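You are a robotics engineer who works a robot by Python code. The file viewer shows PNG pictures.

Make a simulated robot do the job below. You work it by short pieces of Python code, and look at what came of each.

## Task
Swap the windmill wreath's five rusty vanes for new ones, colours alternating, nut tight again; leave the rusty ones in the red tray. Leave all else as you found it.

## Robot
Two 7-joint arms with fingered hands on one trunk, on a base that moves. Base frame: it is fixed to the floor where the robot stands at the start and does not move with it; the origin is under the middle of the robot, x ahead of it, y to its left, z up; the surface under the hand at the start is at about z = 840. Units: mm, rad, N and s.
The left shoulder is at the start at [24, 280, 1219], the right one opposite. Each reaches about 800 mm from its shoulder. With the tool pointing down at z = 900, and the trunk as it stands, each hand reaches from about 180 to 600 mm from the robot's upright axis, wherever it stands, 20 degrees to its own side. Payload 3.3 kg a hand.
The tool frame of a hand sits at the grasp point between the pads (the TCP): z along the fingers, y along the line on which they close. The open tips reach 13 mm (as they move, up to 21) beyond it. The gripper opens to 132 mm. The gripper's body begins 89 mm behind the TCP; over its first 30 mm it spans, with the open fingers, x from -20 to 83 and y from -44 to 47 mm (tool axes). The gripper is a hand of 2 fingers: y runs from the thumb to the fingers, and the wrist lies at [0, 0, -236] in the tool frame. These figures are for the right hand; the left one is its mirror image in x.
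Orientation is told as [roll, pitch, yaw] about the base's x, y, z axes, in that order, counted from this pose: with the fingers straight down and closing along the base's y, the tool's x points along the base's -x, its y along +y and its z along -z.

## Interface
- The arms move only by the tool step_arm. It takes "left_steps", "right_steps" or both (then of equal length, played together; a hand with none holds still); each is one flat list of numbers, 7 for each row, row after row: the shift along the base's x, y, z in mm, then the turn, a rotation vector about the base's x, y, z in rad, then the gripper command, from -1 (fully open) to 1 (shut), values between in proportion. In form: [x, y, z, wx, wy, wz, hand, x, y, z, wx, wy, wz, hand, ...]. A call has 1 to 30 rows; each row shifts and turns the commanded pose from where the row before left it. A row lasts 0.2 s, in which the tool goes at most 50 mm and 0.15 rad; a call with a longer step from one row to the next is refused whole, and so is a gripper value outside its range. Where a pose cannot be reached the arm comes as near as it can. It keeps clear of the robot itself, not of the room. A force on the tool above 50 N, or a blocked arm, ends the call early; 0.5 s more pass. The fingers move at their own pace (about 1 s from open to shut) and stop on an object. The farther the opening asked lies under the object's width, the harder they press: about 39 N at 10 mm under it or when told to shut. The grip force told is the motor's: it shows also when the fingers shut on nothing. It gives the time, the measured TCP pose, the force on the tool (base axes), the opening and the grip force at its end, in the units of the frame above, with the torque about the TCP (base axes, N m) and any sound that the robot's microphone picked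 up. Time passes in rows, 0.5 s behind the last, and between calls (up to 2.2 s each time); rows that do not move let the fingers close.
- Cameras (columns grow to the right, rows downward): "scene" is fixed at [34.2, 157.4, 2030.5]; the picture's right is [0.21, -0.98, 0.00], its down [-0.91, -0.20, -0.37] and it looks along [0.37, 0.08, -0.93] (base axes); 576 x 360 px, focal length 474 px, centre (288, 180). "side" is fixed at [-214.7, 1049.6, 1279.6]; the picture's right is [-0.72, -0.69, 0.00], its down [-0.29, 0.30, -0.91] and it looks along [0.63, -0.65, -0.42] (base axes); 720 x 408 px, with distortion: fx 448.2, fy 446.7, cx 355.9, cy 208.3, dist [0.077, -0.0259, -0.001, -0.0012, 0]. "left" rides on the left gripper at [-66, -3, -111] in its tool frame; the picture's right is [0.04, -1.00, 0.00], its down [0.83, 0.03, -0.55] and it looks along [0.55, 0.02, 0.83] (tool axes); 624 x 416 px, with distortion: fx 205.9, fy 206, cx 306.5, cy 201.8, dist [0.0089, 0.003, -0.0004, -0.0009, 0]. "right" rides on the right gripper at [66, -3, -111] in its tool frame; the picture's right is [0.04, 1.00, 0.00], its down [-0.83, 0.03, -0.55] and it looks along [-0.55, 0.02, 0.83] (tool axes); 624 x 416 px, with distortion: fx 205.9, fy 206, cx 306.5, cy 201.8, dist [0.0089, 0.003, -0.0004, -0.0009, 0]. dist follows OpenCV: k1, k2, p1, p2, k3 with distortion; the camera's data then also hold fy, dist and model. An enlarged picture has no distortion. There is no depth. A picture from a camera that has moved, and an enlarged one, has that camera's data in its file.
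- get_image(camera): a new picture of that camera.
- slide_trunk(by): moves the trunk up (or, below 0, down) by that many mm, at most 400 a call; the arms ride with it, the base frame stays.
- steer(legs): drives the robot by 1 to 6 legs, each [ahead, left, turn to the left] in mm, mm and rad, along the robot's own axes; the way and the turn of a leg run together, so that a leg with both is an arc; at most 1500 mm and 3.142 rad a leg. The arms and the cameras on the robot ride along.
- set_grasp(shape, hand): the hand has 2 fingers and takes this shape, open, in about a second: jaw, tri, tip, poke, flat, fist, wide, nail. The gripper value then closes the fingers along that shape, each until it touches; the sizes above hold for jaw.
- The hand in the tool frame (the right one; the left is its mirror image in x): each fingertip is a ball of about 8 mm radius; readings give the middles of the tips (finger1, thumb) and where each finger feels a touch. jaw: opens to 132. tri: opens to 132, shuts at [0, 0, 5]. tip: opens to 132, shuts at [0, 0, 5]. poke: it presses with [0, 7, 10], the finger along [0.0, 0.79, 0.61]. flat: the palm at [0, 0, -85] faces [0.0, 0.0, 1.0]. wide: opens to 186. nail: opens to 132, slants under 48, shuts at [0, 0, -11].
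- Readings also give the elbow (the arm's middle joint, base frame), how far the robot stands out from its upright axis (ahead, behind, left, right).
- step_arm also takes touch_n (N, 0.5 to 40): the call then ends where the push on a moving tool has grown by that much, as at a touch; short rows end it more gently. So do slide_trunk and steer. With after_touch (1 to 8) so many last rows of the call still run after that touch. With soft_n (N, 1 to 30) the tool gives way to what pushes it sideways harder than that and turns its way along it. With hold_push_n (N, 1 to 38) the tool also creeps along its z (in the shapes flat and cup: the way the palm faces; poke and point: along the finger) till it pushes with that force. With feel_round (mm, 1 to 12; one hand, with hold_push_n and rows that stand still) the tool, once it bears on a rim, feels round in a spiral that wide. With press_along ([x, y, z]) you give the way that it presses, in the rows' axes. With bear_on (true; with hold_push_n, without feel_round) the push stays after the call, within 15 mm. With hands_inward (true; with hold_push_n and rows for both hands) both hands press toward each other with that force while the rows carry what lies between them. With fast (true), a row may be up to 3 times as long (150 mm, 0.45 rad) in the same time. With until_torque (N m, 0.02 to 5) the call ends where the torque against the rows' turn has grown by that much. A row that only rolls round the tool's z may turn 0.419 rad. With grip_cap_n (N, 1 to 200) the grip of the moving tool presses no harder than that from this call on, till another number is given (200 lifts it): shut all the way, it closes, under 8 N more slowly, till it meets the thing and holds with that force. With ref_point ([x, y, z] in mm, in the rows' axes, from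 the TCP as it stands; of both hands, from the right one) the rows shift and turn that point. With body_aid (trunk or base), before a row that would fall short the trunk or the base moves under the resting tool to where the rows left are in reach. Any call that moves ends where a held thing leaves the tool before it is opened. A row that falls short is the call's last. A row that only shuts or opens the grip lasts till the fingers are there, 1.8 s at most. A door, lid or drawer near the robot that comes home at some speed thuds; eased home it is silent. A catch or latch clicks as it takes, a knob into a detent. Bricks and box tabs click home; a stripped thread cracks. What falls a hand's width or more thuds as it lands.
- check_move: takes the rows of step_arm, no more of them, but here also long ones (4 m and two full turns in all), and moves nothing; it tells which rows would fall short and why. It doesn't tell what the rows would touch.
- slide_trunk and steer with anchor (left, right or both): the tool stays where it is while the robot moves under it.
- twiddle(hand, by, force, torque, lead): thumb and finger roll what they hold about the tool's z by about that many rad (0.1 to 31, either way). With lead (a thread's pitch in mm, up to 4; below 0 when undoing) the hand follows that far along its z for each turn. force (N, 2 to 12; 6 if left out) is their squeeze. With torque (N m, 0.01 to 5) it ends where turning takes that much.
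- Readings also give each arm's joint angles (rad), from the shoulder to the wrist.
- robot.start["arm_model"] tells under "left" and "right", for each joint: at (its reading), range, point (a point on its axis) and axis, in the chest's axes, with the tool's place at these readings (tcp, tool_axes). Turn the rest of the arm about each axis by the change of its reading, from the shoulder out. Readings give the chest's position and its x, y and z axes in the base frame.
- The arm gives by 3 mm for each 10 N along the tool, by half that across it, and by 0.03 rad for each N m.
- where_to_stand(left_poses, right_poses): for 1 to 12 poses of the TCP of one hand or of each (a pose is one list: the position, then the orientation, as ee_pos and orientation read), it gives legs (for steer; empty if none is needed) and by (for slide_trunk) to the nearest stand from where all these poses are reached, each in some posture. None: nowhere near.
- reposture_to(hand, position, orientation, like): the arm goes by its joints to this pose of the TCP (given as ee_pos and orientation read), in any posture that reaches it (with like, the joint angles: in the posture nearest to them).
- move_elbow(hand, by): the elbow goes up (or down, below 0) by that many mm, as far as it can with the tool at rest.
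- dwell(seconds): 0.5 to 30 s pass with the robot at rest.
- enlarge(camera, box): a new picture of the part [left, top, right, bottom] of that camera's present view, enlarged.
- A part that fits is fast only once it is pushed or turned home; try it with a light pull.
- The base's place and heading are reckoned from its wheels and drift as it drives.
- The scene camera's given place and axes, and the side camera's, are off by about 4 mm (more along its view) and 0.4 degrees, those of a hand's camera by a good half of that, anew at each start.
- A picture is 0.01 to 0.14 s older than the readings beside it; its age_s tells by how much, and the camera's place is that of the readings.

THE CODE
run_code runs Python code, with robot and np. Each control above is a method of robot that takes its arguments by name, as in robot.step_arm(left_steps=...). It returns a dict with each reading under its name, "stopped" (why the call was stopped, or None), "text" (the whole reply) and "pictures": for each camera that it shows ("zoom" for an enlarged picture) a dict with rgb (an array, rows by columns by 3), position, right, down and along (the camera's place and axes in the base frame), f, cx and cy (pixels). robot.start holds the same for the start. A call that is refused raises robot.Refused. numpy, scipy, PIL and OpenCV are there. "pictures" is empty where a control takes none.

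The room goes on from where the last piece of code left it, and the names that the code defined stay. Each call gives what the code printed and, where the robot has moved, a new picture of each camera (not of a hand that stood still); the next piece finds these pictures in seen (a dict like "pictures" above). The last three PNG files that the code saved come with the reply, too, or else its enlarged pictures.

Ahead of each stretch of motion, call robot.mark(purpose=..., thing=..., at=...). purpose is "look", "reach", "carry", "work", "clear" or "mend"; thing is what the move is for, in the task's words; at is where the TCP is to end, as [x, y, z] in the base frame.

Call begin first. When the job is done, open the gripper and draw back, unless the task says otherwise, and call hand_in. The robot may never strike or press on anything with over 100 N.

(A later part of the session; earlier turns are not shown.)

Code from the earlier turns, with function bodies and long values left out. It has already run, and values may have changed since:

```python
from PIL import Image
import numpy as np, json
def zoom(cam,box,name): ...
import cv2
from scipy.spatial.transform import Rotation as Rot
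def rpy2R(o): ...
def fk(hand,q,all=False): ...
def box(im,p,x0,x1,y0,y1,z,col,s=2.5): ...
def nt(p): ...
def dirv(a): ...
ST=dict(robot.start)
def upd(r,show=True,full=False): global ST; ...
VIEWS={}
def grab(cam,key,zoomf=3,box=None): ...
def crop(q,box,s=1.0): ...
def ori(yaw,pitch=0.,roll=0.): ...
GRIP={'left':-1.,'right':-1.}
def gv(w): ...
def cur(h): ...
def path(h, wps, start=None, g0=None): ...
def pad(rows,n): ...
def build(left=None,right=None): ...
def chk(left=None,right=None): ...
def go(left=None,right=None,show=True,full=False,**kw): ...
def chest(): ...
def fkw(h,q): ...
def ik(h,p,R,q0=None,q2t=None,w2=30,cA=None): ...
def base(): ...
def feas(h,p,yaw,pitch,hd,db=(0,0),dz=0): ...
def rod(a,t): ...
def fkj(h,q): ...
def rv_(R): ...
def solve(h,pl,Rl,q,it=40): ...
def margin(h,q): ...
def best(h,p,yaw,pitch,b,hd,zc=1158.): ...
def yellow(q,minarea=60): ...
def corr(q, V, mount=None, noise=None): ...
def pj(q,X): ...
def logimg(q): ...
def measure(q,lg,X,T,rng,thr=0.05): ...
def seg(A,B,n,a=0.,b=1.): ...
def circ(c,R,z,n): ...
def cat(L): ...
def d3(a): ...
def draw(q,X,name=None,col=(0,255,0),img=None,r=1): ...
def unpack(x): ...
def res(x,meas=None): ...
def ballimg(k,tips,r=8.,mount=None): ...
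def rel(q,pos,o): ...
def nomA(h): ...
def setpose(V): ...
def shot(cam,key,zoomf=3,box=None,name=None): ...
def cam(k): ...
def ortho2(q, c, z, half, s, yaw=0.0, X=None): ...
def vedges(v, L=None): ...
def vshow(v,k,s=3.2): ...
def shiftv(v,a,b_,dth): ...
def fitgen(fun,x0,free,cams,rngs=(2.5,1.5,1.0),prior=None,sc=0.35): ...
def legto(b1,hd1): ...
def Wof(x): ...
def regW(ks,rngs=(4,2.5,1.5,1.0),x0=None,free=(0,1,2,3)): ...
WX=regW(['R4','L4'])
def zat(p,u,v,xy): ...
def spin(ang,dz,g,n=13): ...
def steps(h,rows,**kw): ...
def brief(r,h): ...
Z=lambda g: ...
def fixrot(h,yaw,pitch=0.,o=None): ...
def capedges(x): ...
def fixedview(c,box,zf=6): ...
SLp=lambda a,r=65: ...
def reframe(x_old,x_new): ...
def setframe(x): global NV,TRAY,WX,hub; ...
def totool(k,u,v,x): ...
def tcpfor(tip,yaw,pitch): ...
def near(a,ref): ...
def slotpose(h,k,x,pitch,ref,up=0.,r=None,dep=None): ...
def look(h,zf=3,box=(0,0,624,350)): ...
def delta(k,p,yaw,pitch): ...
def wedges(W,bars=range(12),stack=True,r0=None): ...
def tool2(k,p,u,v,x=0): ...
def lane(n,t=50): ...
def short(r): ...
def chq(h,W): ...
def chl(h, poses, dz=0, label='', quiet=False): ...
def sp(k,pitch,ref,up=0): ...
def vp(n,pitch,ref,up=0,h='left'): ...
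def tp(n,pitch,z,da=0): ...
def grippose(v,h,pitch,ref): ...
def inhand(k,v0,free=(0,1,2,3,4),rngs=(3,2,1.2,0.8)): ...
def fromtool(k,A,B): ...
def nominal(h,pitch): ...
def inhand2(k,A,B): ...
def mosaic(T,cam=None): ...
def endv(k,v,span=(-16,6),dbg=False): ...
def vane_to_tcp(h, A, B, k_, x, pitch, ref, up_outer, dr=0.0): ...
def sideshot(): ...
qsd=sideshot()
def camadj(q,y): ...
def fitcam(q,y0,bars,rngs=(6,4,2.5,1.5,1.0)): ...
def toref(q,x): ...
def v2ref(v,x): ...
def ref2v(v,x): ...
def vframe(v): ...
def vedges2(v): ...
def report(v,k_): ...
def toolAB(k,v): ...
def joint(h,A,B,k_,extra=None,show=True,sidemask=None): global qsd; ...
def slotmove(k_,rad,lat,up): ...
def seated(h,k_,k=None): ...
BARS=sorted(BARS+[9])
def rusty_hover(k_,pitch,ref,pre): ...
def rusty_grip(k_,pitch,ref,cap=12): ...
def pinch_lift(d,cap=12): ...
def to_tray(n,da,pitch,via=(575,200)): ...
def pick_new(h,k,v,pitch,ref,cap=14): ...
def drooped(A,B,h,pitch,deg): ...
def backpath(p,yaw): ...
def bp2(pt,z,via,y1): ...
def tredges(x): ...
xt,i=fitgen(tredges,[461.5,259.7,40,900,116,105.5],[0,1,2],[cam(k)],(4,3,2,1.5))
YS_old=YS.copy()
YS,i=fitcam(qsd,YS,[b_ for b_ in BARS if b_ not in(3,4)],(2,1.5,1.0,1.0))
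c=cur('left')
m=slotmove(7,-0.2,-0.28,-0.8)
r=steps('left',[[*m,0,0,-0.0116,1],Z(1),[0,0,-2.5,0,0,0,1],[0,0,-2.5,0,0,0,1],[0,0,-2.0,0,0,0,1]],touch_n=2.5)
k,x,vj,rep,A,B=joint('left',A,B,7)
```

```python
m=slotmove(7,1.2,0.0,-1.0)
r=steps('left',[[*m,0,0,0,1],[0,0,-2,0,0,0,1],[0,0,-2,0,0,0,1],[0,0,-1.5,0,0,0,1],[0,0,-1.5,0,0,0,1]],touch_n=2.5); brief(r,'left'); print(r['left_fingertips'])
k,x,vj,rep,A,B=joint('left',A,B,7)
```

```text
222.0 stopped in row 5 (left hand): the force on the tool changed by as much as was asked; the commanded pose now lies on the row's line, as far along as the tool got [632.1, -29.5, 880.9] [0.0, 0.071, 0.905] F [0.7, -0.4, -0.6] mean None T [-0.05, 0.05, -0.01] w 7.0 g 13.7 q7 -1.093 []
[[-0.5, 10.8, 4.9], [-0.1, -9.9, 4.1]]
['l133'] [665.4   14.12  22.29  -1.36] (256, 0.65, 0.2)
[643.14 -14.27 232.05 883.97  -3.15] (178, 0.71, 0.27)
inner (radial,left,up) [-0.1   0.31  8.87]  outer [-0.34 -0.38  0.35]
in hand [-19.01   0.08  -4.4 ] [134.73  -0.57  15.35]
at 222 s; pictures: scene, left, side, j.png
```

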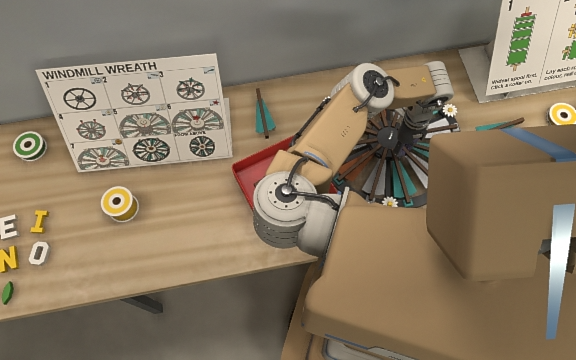

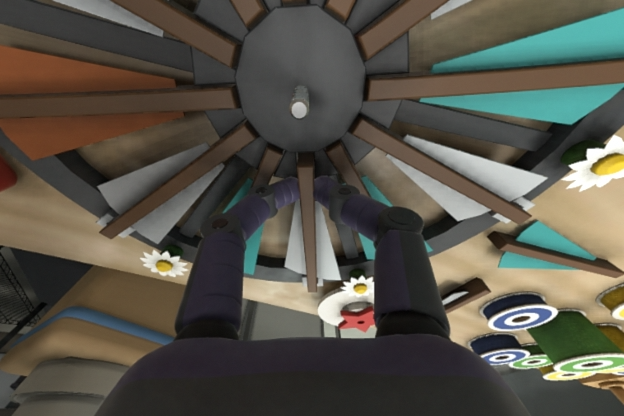

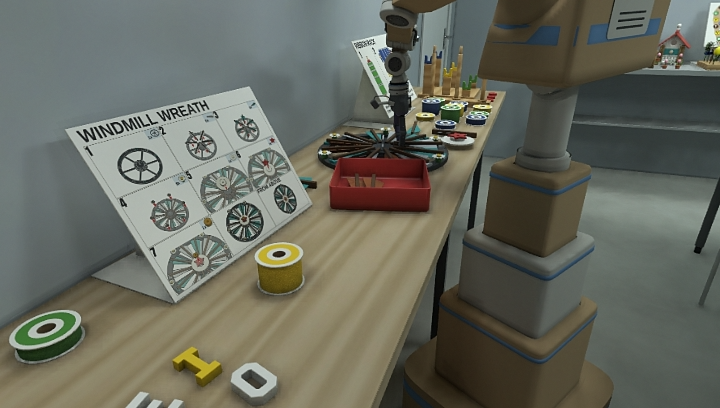

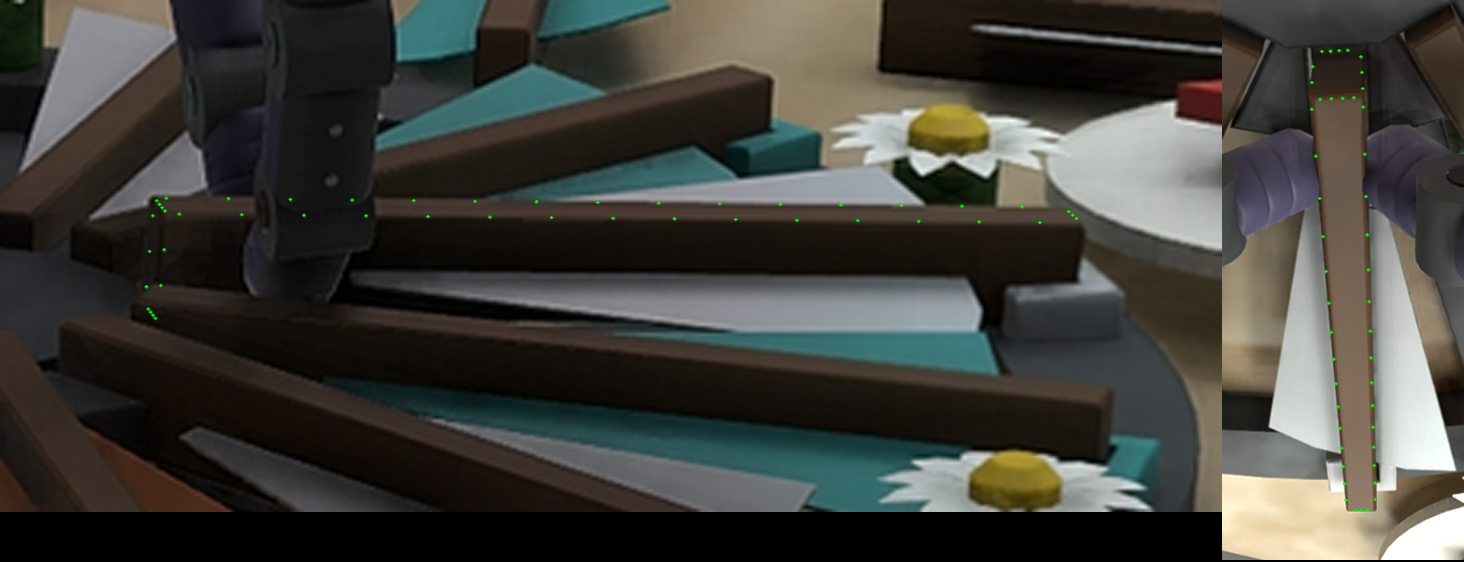

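```python
c=cur('left'); robot.mark(purpose='clear',thing='new grey vane',at=[c[0],c[1],c[2]+1])
r=steps('left',[[0,0,0.8,0,0,0,gv(14)],Z(gv(14))]); brief(r,'left'); print(r['left_fingertips'])
k,x=seated('left',7)
```

```text
223.2 None [631.3, -31.0, 880.4] [0.0, 0.07, 0.906] F [0.5, -0.2, -1.0] mean None T [-0.01, -0.02, -0.03] w 14.2 g 0.0 q7 -1.089 []
[[0.4, 13.2, 5.1], [-0.1, -15.3, 3.2]]
['l134'] [664.94  15.21  22.42  -1.44] (247, 0.72, 0.18)
(146, 0.87, 0.18)
inner (radial,left,up) [-0.    0.96 -0.21]  outer [-0.01  0.15  0.17]
at 223 s; pictures: scene, left, side, j.png
```

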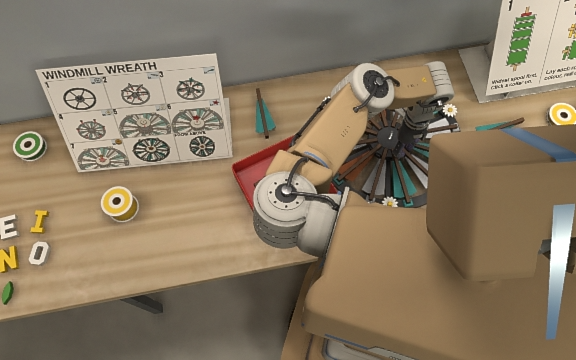

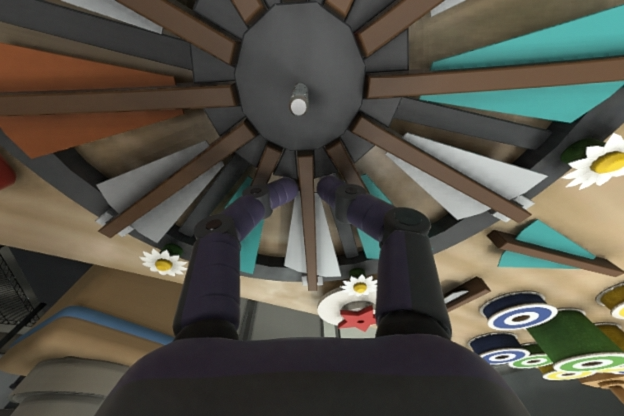

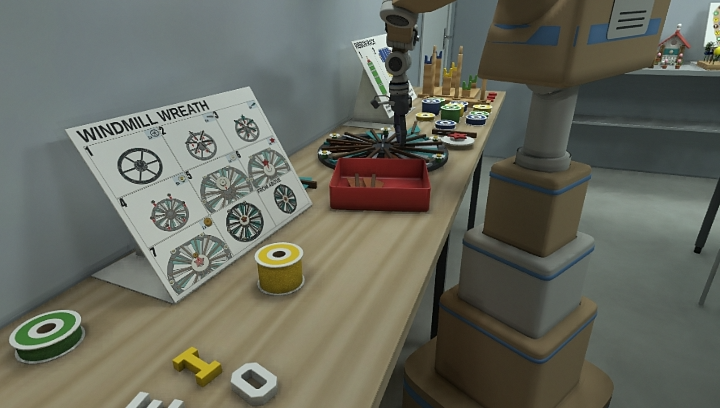

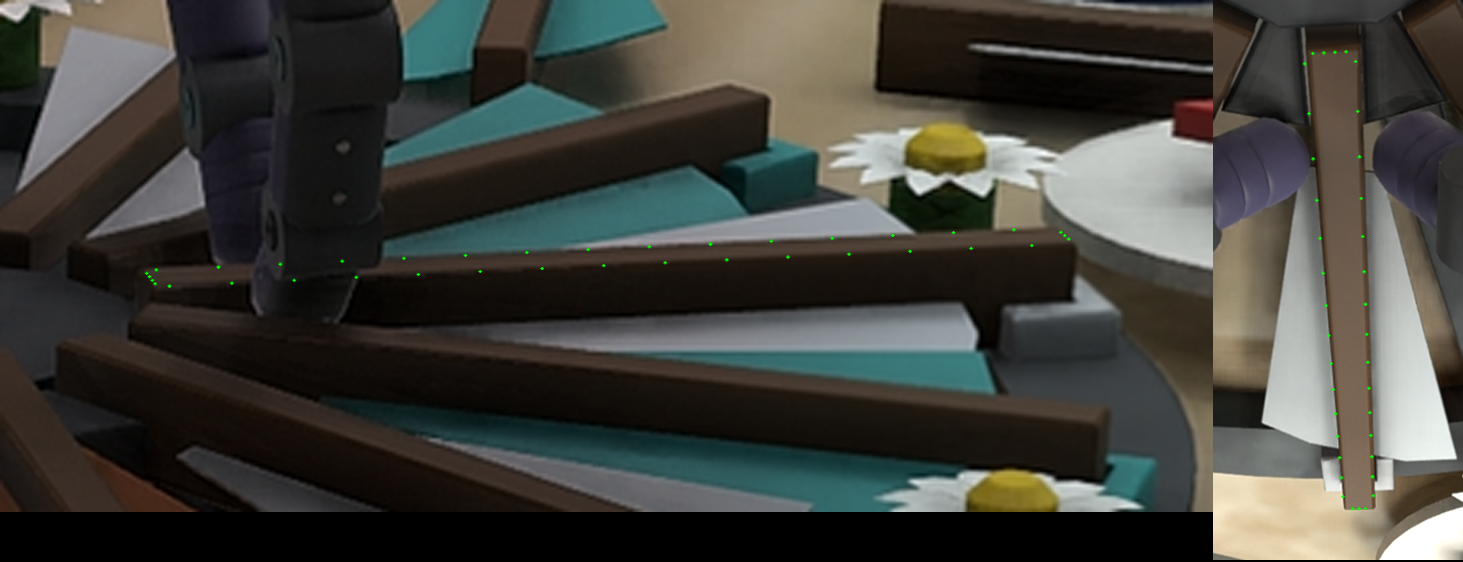

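```python
BARS=sorted(set(BARS+[7]))
w0=np.array(xt[:2])+104*dirv(xt[2]+90); w1=np.array(TRAY[:2])+104*dirv(TRAY[2]+90); print(w0,w1)
Lw=[dict(d=[0,0,14],v=14,pitch=3),dict(d=[-5,12,40],v=42,pitch=0,g=gv(30)),dict(p=[*(w0+[30,-45]),950],yaw=41,g=gv(50),v=48),dict(p=[*w0,928],yaw=xt[2],v=35)]
print(chq('left',Lw+[dict(p=[*w0,886]),dict(p=[*w1,886],yaw=TRAY[2],v=30),dict(d=[0,0,60])]))
z=zoom('side',[300,130,460,230],'z1.png')
z=zoom('scene',[210,110,350,220],'z2.png')
```

```text
[395.3  338.46] [337.27 522.86]
23 every row is in reach
True
at 223 s; pictures: scene, side, z1.png, z2.png
```

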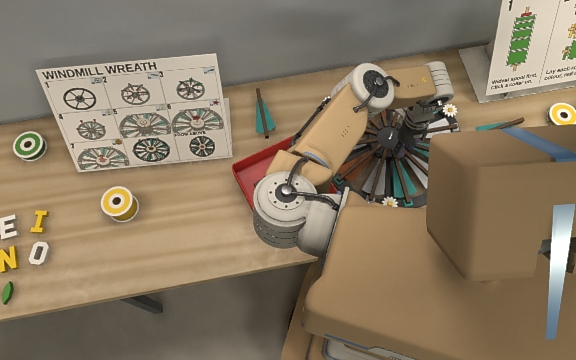

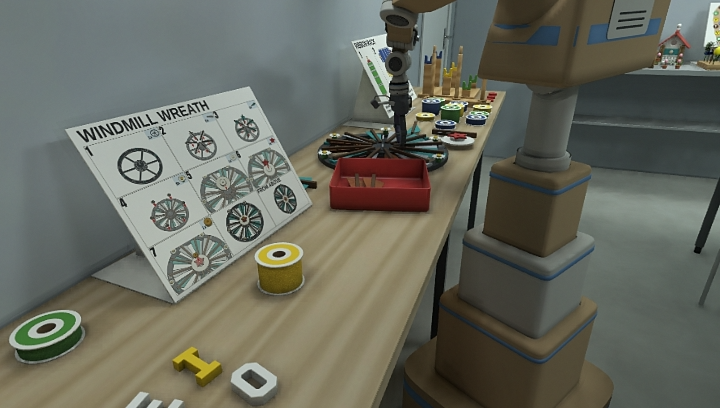

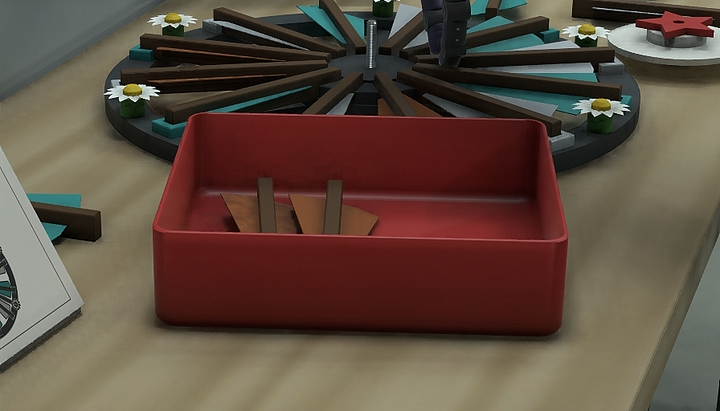

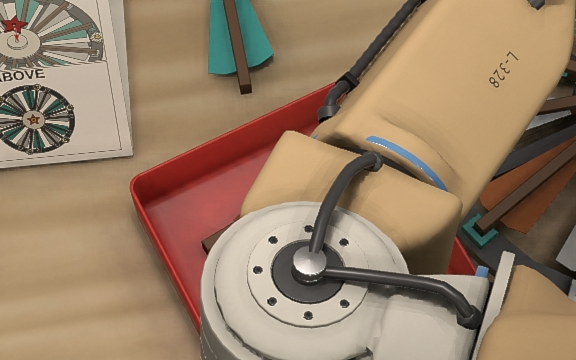

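```python
robot.mark(purpose='mend',thing='red tray',at=[*w0,886])
r=go(left=Lw); print(r['left_fingertips'])
k=look('left'); q=cam(k)
xt2,i=fitgen(tredges,xt,(0,1,2),[q],(6,4,2.5,1.5),prior=[10,10,5]); print(xt2,i)
draw(q,tredges(xt2)[0],'t.png',r=2)
```

```text
t 226.8 stopped: None
  left [395.1, 338.5, 929.6] [-0.003, 0.001, 0.675] F [-0.3, 1.0, 0.1] T [-0.02, 0.01, 0.0] w 51.2 g 0.0
  right [449.0, -414.8, 1120.2] [0.002, 0.001, 0.845] F [-0.4, 0.3, -0.1] T [0.01, -0.03, 0.0] w 132.0 g 0.0
[[-0.4, 33.2, 5.1], [-0.6, -34.6, 3.4]]
[464.23 257.88  39.36 900.   116.   105.5 ] (55, 0.73, 0.15)
at 227 s; pictures: scene, left, side, t.png
```

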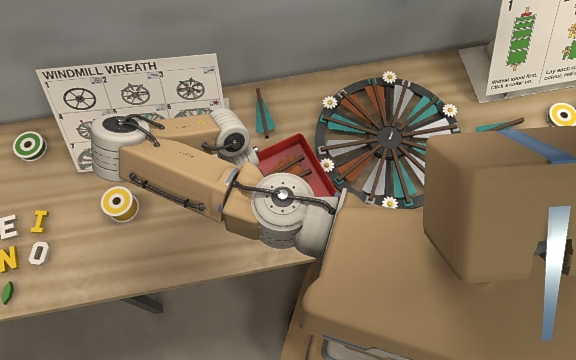

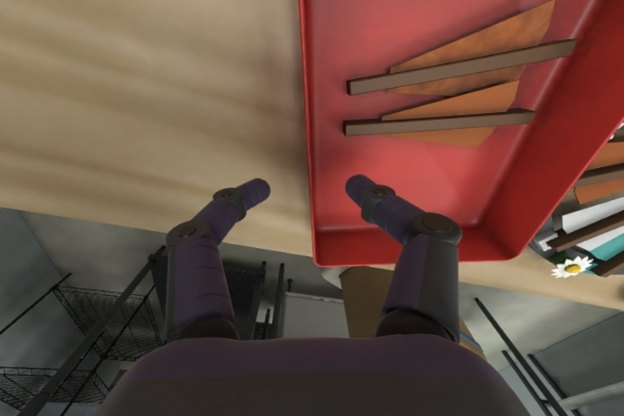

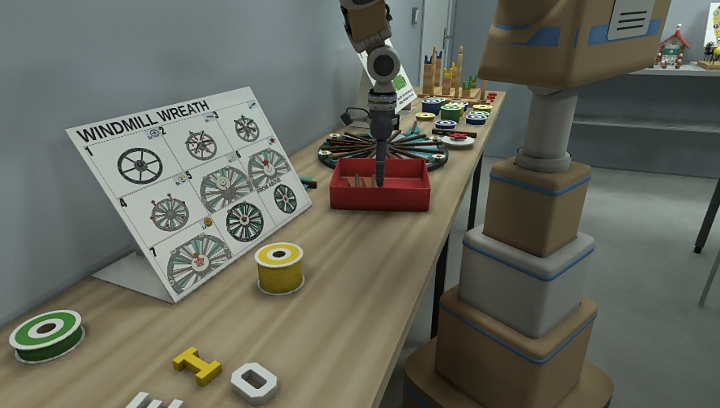

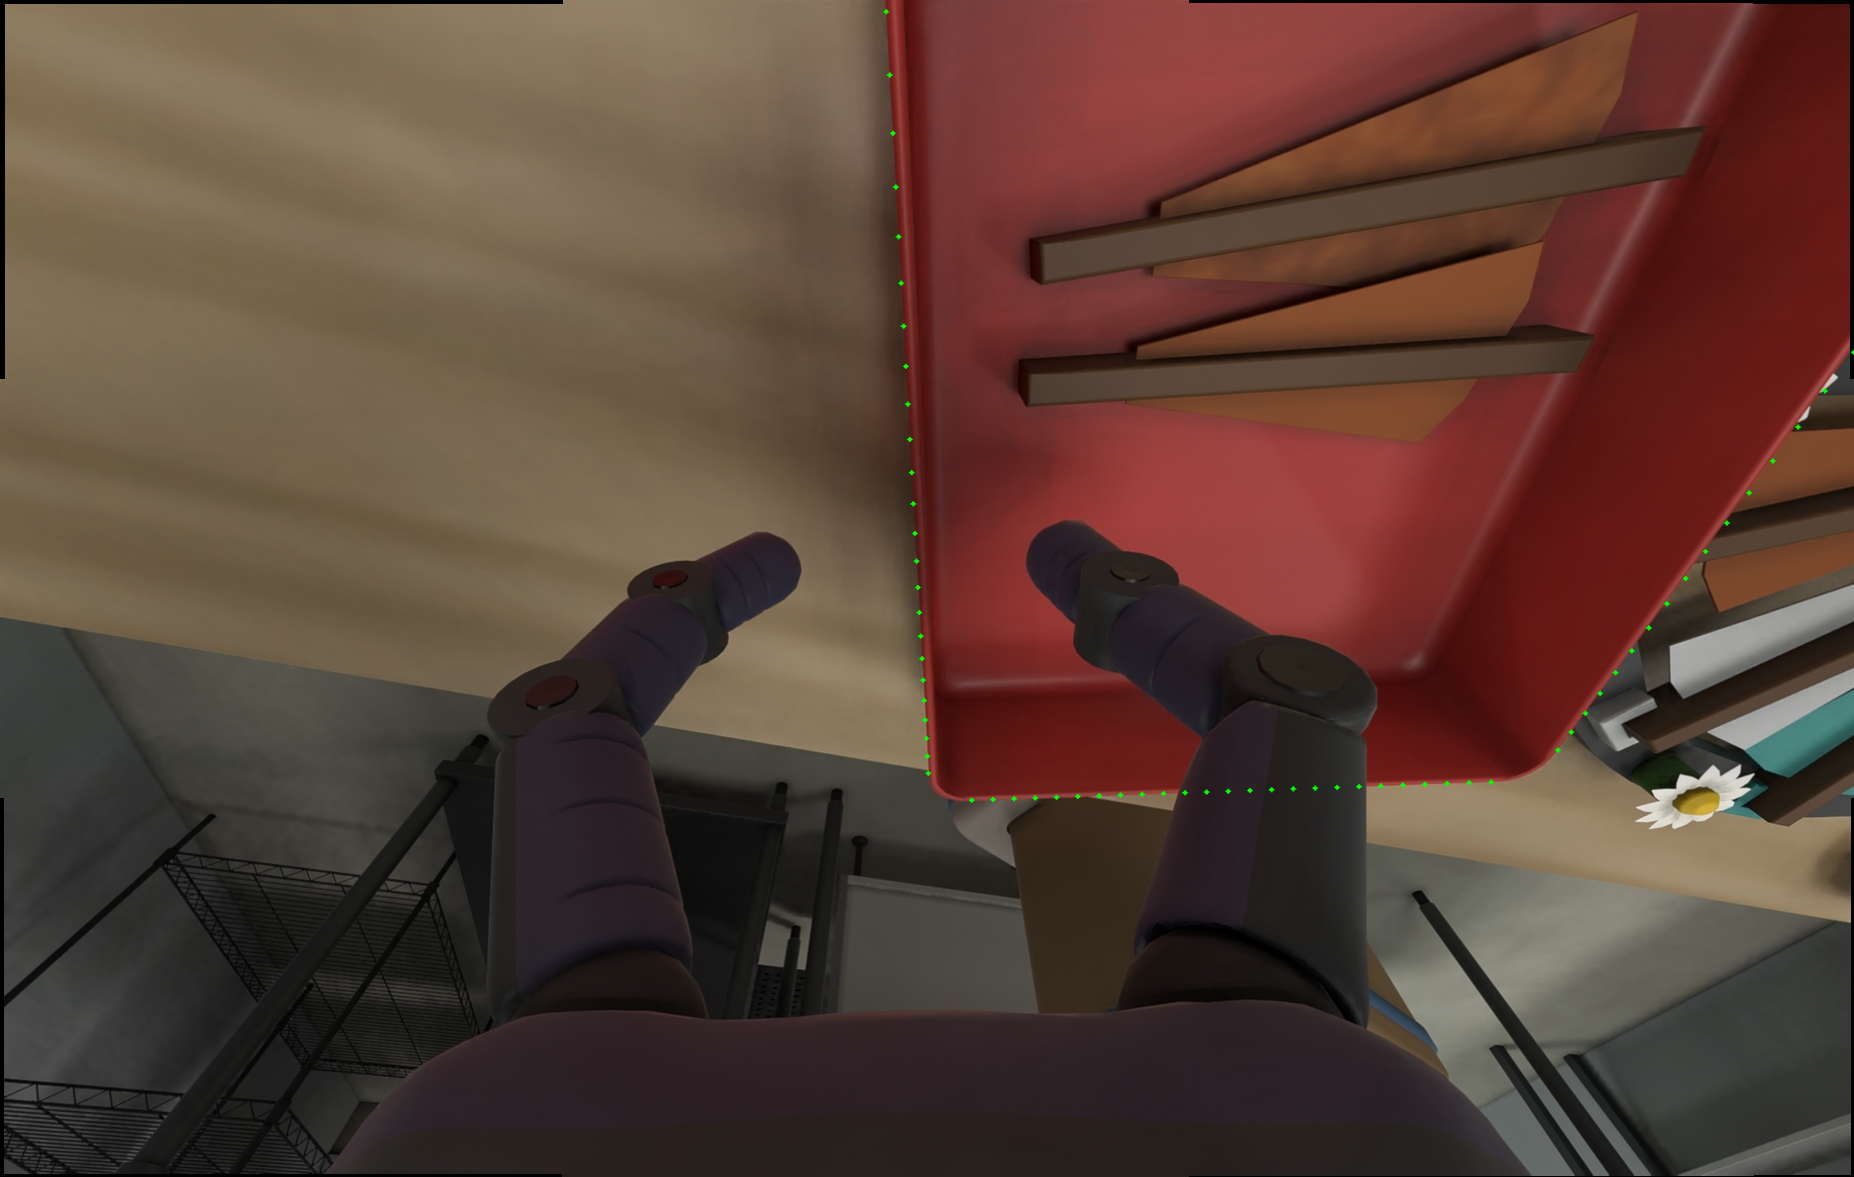

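```python
w0=np.array(xt2[:2])+104*dirv(xt2[2]+90)
robot.mark(purpose='mend',thing='red tray',at=[*w0,884])
r=go(left=[dict(p=[*w0,884],yaw=xt2[2],g=gv(24),v=23),dict(g=1,gnow=True,n=2)],grip_cap_n=20); print(r['left_fingertips'],r.get('left_touch'))
```

```text
t 229.3 stopped: None
  left [397.9, 340.3, 883.9] [-0.001, 0.001, 0.685] F [-0.7, -0.3, -0.4] T [0.06, 0.01, -0.02] w 0.4 g 19.6
  right [449.2, -414.8, 1120.2] [0.004, 0.001, 0.845] F [0.1, 0.3, 0.1] T [0.03, 0.01, -0.02] w 132.0 g 0.0
[[-0.6, 6.3, 4.9], [0.6, -7.4, 4.3]] [[-0.4, 2.0, 5.0], [0.0, -0.7, 4.6]]
at 229 s; pictures: scene, left, side
```

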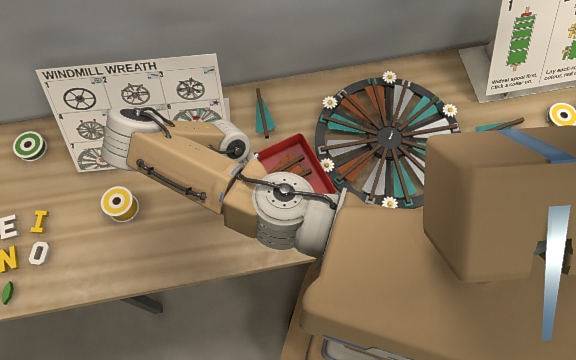

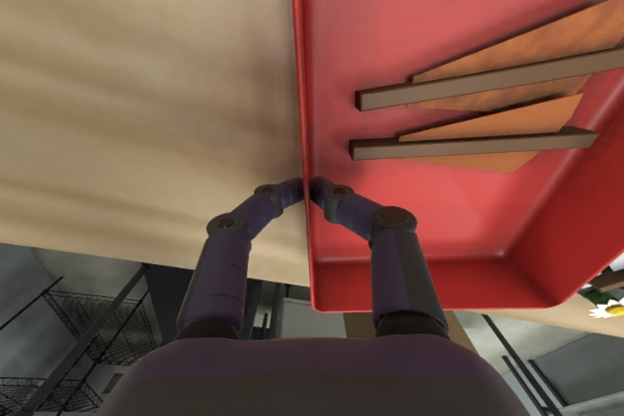

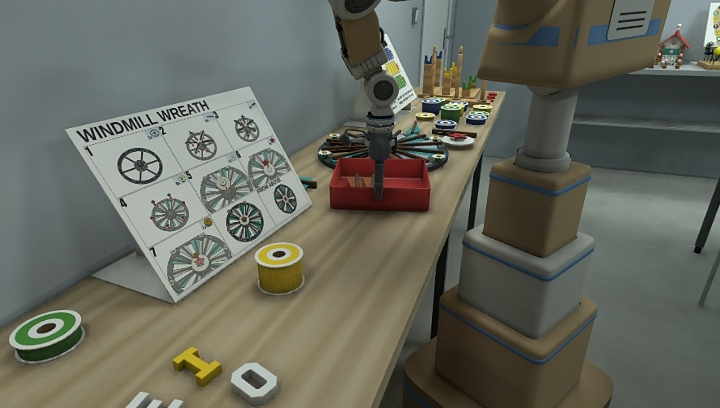

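```python
robot.mark(purpose='mend',thing='red tray',at=[*w1,884])
wa=w0+14*dirv(120); wb=w0+(w1-w0)*0.68+[-4,0]
r=go(left=[dict(p=[*wa,884.5],yaw=38.5,v=8),dict(p=[*wb,884.5],yaw=24,v=20)]); print(r['left_fingertips'],r.get('left_touch'))
c=cur('left'); k=look('left'); q=cam(k)
x0=[*(c[:2]-104*dirv(c[3]+92)),c[3]+2,900,116,105.5]
xt3,i=fitgen(tredges,x0,(0,1,2),[q],(14,9,6,4,2.5,1.5),prior=[20,20,10]); print(xt3,i)
Image.fromarray(cv2.resize(draw(q,tredges(xt3)[0],r=3),None,fx=.5,fy=.5,interpolation=cv2.INTER_AREA)).save('t.png')
```

```text
t 231.5 stopped: None
  left [353.6, 464.0, 883.2] [0.0, -0.002, 0.425] F [-0.5, 0.2, 0.6] T [0.05, 0.01, 0.01] w 0.0 g 20.0
  right [449.2, -414.4, 1120.3] [0.002, 0.001, 0.845] F [0.4, -0.2, -0.4] T [0.01, -0.01, 0.06] w 132.0 g 0.1
[[-0.6, 6.3, 4.9], [0.6, -7.4, 4.3]] [[0.0, 2.5, 5.1], [0.2, -0.8, 4.6]]
[399.07 370.98  25.38 900.   116.   105.5 ] (46, 0.78, 0.07)
at 231 s; pictures: scene, left, side, t.png
```

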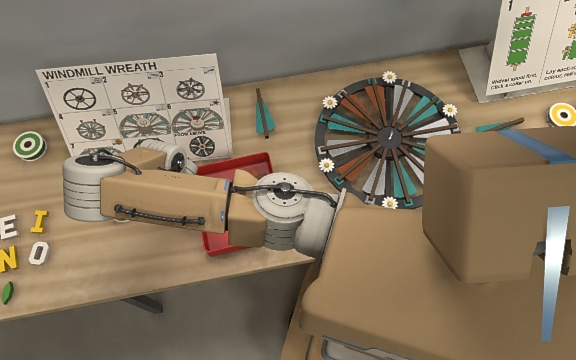

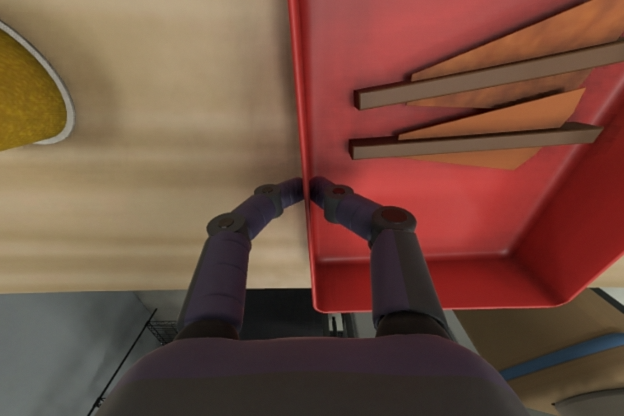

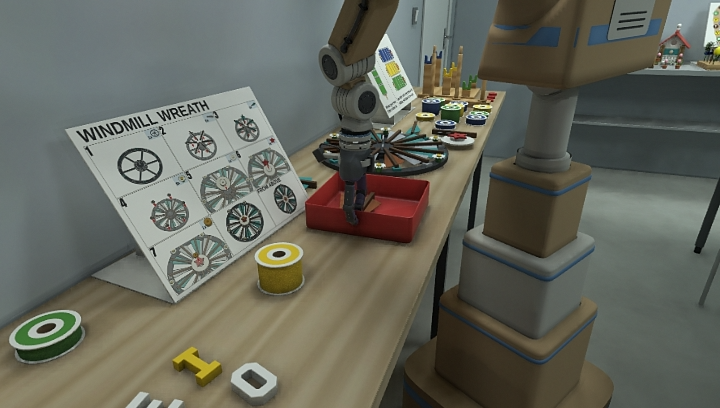

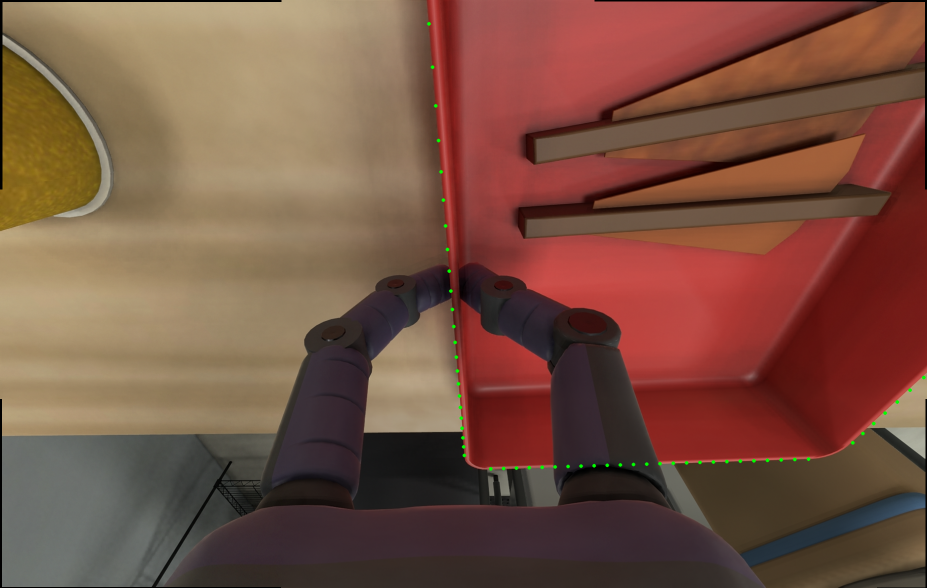

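```python
r=go(left=[dict(p=[*w1,884.5],yaw=19.0,v=17)]); print(r['left_fingertips'],r.get('left_touch'))
a_=robot.start['pictures']['side']['rgb']; b2=robot.get_image(camera='side')['pictures']['side']['rgb']
Image.fromarray(np.hstack([cv2.resize(im[120:320,200:470],None,fx=3,fy=3,interpolation=cv2.INTER_CUBIC) for im in(a_,b2)])).save('t.png')
```

```text
t 232.9 stopped: None
  left [336.5, 522.3, 884.7] [0.001, 0.0, 0.328] F [0.4, 0.3, 0.8] T [0.01, 0.0, 0.02] w 0.0 g 19.9
  right [449.1, -414.4, 1120.3] [0.002, 0.001, 0.845] F [1.0, -0.1, -0.6] T [-0.01, 0.01, -0.02] w 132.0 g 0.1
[[-0.6, 6.3, 4.9], [0.6, -7.4, 4.3]] [[-0.4, 2.1, 4.5], [0.3, -1.2, 4.4]]
at 233 s; pictures: scene, left, side, t.png
```

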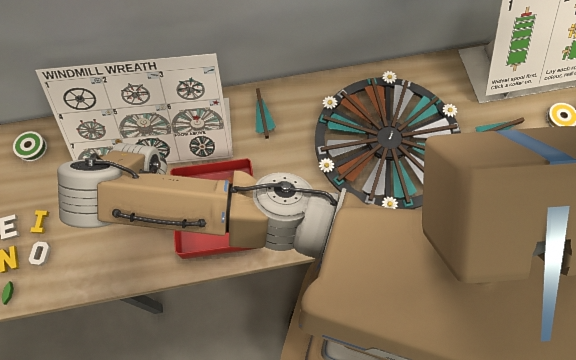

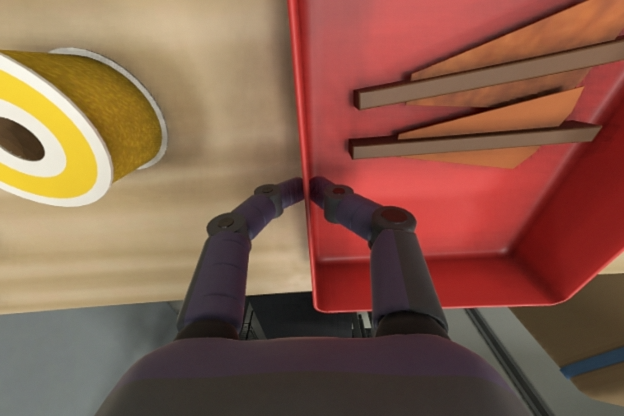

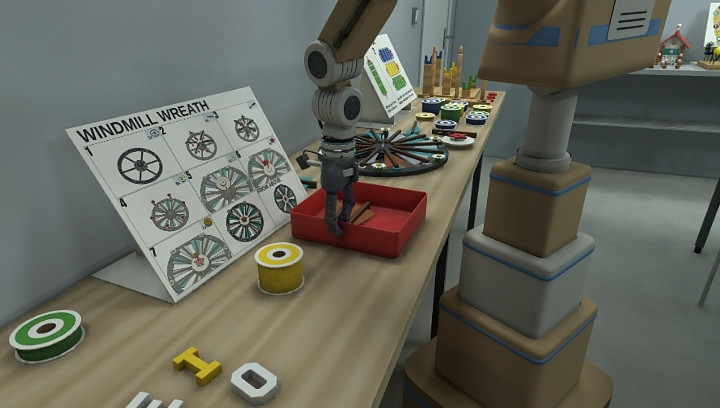

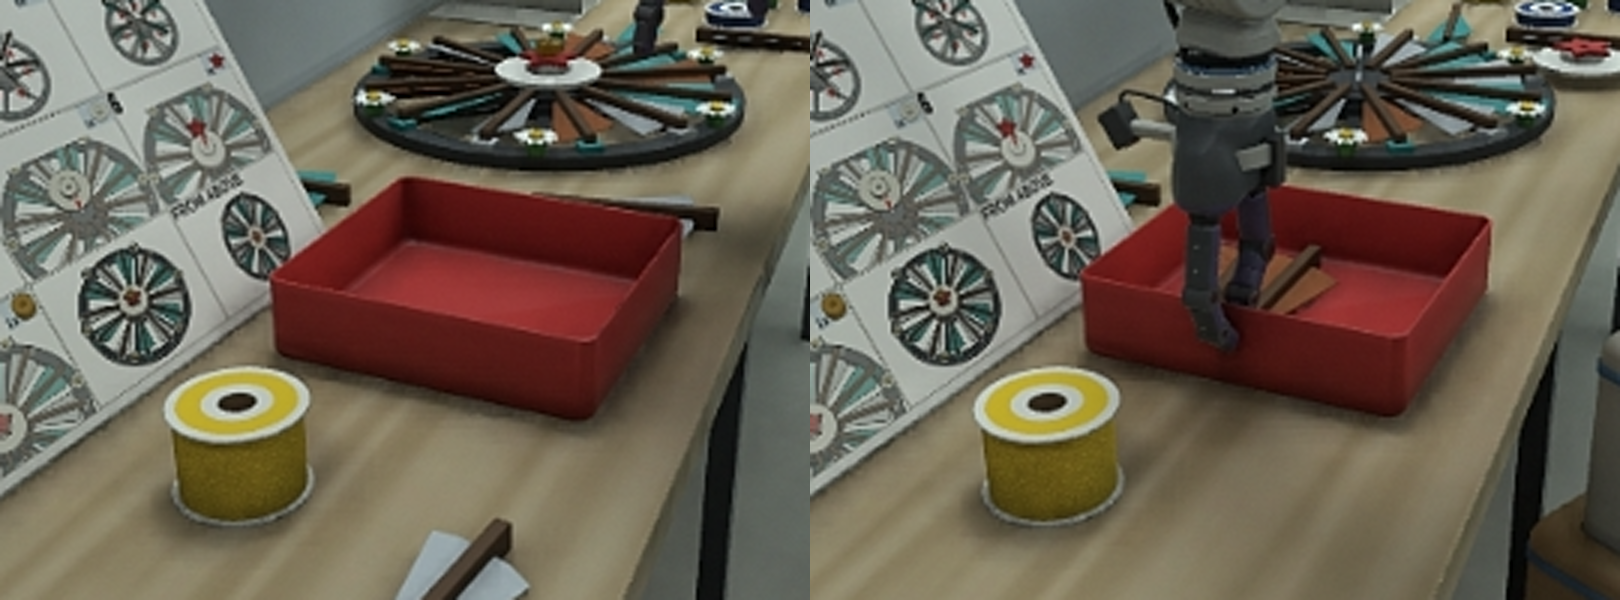

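```python
RR,RD=62.4,4.2
def rusty_hover(k_,pitch,ref,pre,mark=True):
    p,yaw=slotpose('left',k_,WX,pitch,ref,up=15,r=RR,dep=RD)
    Lw=pre(p,yaw)
    if not chq('left',Lw+[dict(d=[0,0,-15])]): return None
    robot.mark(purpose='reach',thing='rusty vane',at=list(p-[0,0,15]))
    r=go(left=Lw); print(r['left_fingertips'],r['left_joint angles'])
    return r
robot.mark(purpose='clear',thing='red tray',at=[*w1,935])
r=go(left=[dict(g=gv(20),gnow=True,n=1),dict(d=[0,0,16],v=16),dict(d=[2,-4,34],v=34,yaw=25)],show=False)
def pre(p,yaw): return [dict(p=[520,300,965],yaw=105,pitch=3,g=gv(17),v=45),dict(p=p+[-25,25,50],yaw=yaw-14,pitch=11,v=45),dict(p=p+[-3,3,22],yaw=yaw,pitch=12,v=35),dict(p=p,v=12)]
r=rusty_hover(0,12,202,pre)
```

```text
26 every row is in reach
t 240.6 stopped: None
  left [722.1, 37.0, 889.2] [-0.003, 0.21, -2.752] F [-0.2, -0.9, -0.8] T [-0.01, -0.03, 0.04] w 17.6 g 0.2
  right [448.0, -416.8, 1118.9] [0.004, 0.001, 0.845] F [0.4, 0.1, -0.3] T [-0.02, 0.0, -0.02] w 132.0 g 0.1
[[0.0, 16.9, 5.3], [0.0, -16.6, 4.9]] [1.29, -0.075, -1.766, 0.586, -1.157, -0.209, 1.166]
at 241 s; pictures: scene, left, side
```

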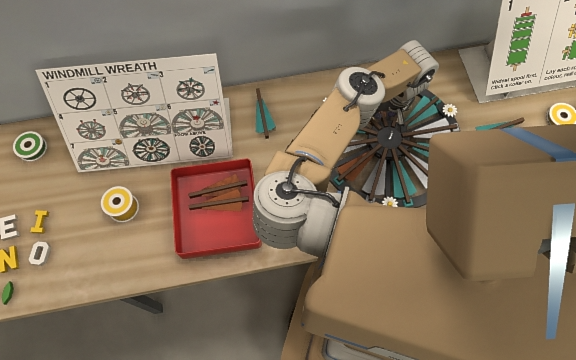

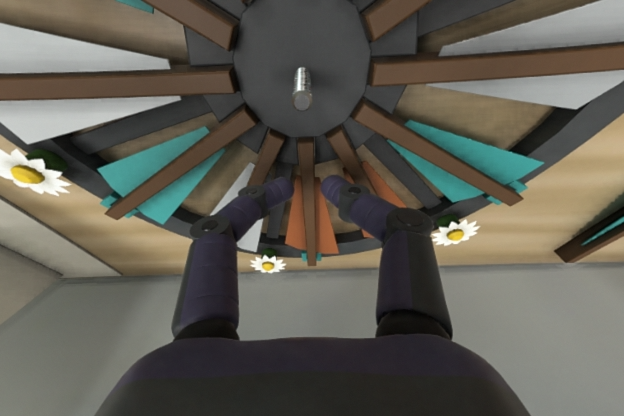

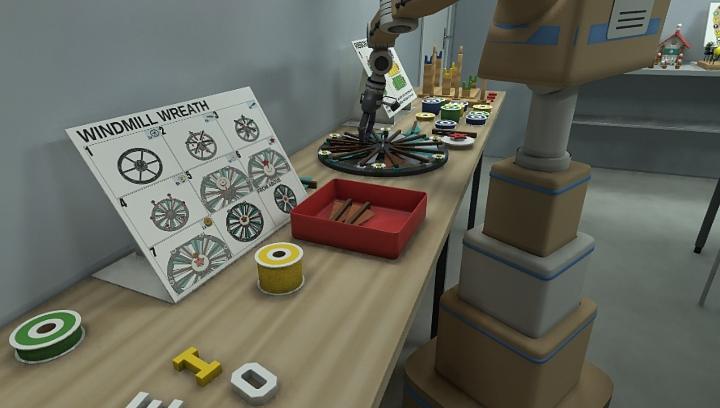

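```python
def rdelta(k,x,k_,pitch,ref,roll):
    pg,yaw=slotpose('left',k_,x,pitch,ref,r=RR,dep=RD); V=VIEWS[k]; Rt=ori(yaw,pitch,roll)
    pg=pg+5*ori(yaw,pitch)[:,2]-5*Rt[:,2]
    return pg-V['pos'],Rot.from_matrix(Rt@rpy2R(V['ori']).T).as_rotvec(),yaw
def rusty_grip(k_,pitch,ref,roll=-2.):
    k=look('left'); x=regW([k],(3,2,1.2,1)); d,rv,yaw=rdelta(k,x,k_,pitch,ref,roll)
    ft=np.array(ST['left_fingertips']); off=ori(yaw,pitch)[:,1]*ft[:,1].mean()*0.6; d=d-off; print(d,rv*1000); g=GRIP['left']
    r=steps('left',[[d[0],d[1],-2,*rv,g]]+[[0,0,(d[2]+2)/3,0,0,0,g]]*3,touch_n=3); brief(r,'left'); print(r['left_fingertips'],r.get('left_touch'))
    k=look('left'); x=regW([k],(3,2,1.2,1)); d,rv,yaw=rdelta(k,x,k_,pitch,ref,roll); a=x[2]+30*k_; print('left over (rad,left,up)',d@d3(a),d@d3(a+90),d[2])
    zoom('left',[240,130,380,230],'z1.png')
    return k,x,d
k,x,d=rusty_grip(0,12,202)
```

```text
['l137'] [666.09  14.91  22.26  -0.15] (287, 0.74, 0.22)
[ -0.51   0.52 -13.37] [30.39 11.33  7.96]
242.9 None [721.3, 39.1, 877.1] [-0.04, 0.208, -2.749] F [1.2, 1.3, 1.2] mean None T [-0.04, -0.03, 0.02] w 17.2 g 0.1 q7 0.543 []
[[-0.2, 14.2, 5.0], [0.0, -16.6, 4.9]] [[-4.0, 30.0, 1.3], None]
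['l138'] [666.15  15.5   22.31  -0.58] (274, 0.76, 0.19)
left over (rad,left,up) -1.1774002679505855 0.1936465865322519 -1.3838093173097832
at 243 s; pictures: scene, left, side, z1.png
```

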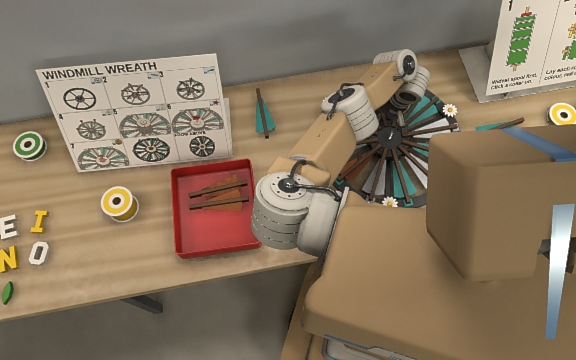

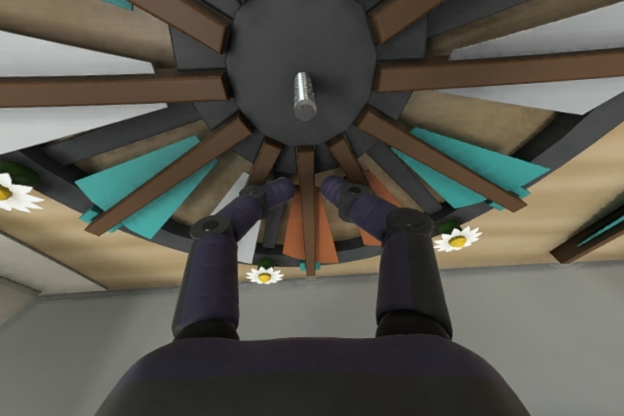

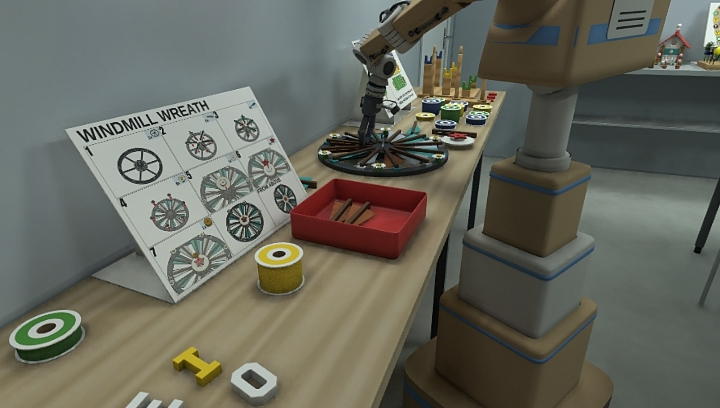

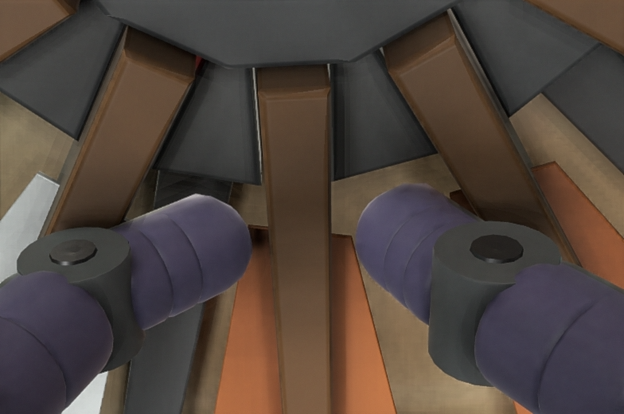

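```python
r=steps('left',[[d[0]*.8,d[1]*.8,-0.3,0,0,0,gv(12)],[0,0,d[2]+0.3,0,0,0,gv(12)],Z(1),Z(1),Z(1)],grip_cap_n=12); brief(r,'left'); print(r['left_fingertips'],r.get('left_touch'),r['left_joint angles'])
c=cur('left'); robot.mark(purpose='carry',thing='rusty vane',at=[c[0],c[1],c[2]+24])
r=steps('left',[[0,0,z,0,0,0,1] for z in(2,4,6,6,6)],touch_n=5); brief(r,'left'); print(r['left_fingertips'],r.get('left_touch'),r['left_joint angles'])
z=zoom('side',[312,108,460,182],'z1.png')
```

```text
245.3 None [720.3, 38.4, 875.8] [-0.037, 0.208, -2.753] F [1.5, -3.0, 0.9] mean [0.44, -0.8, 0.22] T [-0.01, -0.02, 0.02] w 8.8 g 8.3 q7 0.579 []
[[0.4, 11.1, 4.7], [0.0, -11.6, 4.6]] [[-0.1, 5.7, 5.8], [1.5, -5.0, 3.1]] [1.066, -0.073, -0.953, 0.457, -1.073, -0.923, 0.579]
246.9 None [720.6, 39.4, 897.2] [-0.039, 0.207, -2.751] F [-0.3, 0.9, -0.2] mean None T [-0.03, 0.01, 0.01] w 8.9 g 5.4 q7 0.677 []
[[-0.2, 9.7, 3.6], [0.7, -13.5, 3.1]] [[1.2, 4.5, 7.0], [0.7, -7.1, 4.5]] [1.093, -0.054, -0.918, 0.524, -1.197, -0.967, 0.677]
at 247 s; pictures: scene, left, side, z1.png
```

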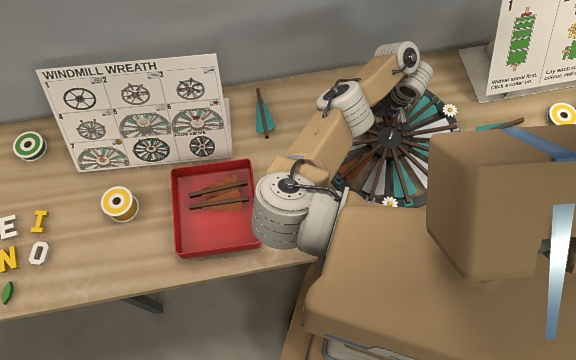

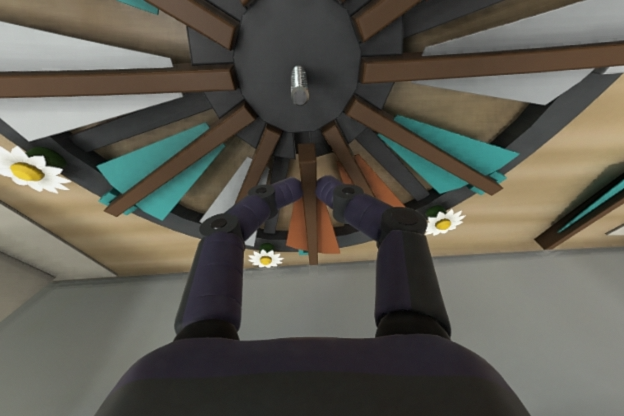

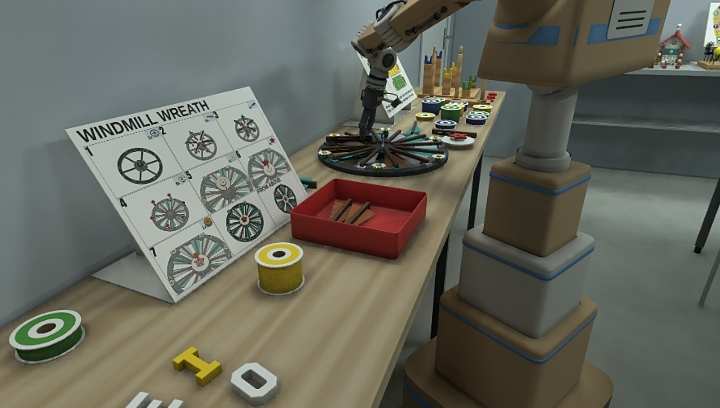

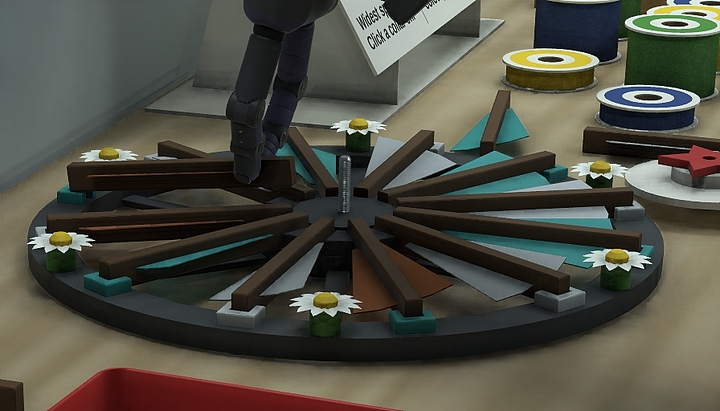

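```python
def to_tray(n,da,pitch,zc=998,first=None):
    pl=lane(n); c0=cur('left'); yaw=TRAY[2]+90+da
    Lw=[dict(d=[-2,2,22],v=22),dict(d=[-18,22,45],v=30,pitch=pitch),dict(p=[560,225,zc],yaw=c0[3]+(yaw-c0[3])*0.55,v=40),dict(p=[*(pl+[14,-25]),zc-3],yaw=c0[3]+(yaw-c0[3])*0.98,v=40),dict(p=[*pl,zc-25],yaw=yaw,v=22)]
    if not chq('left',Lw+[dict(p=[*pl,864])]): return None
    robot.mark(purpose='carry',thing='rusty vane',at=[*pl,866])
    r=go(left=Lw); print(r['left_fingertips'],r.get('left_touch'),r['left_joint angles']); zoom('side',[280,120,460,270],'z1.png'); return r
r=to_tray(-20,0,12)
```

```text
24 every row is in reach
t 253.6 stopped: None
  left [337.6, 465.3, 973.4] [0.005, 0.21, 1.919] F [0.0, -0.4, -0.4] T [0.03, -0.01, 0.01] w 5.5 g 5.8
  right [450.0, -414.2, 1119.5] [0.002, 0.001, 0.842] F [-0.4, 0.9, 0.4] T [0.05, 0.0, 0.02] w 132.0 g 0.0
[[-0.1, 7.5, 3.9], [-0.5, -9.5, 3.7]] [[-0.4, 3.9, 4.5], [0.0, -5.2, 3.3]] [1.435, 2.162, -1.857, 2.025, -1.122, 0.099, -1.297]
at 254 s; pictures: scene, left, side, z1.png
```

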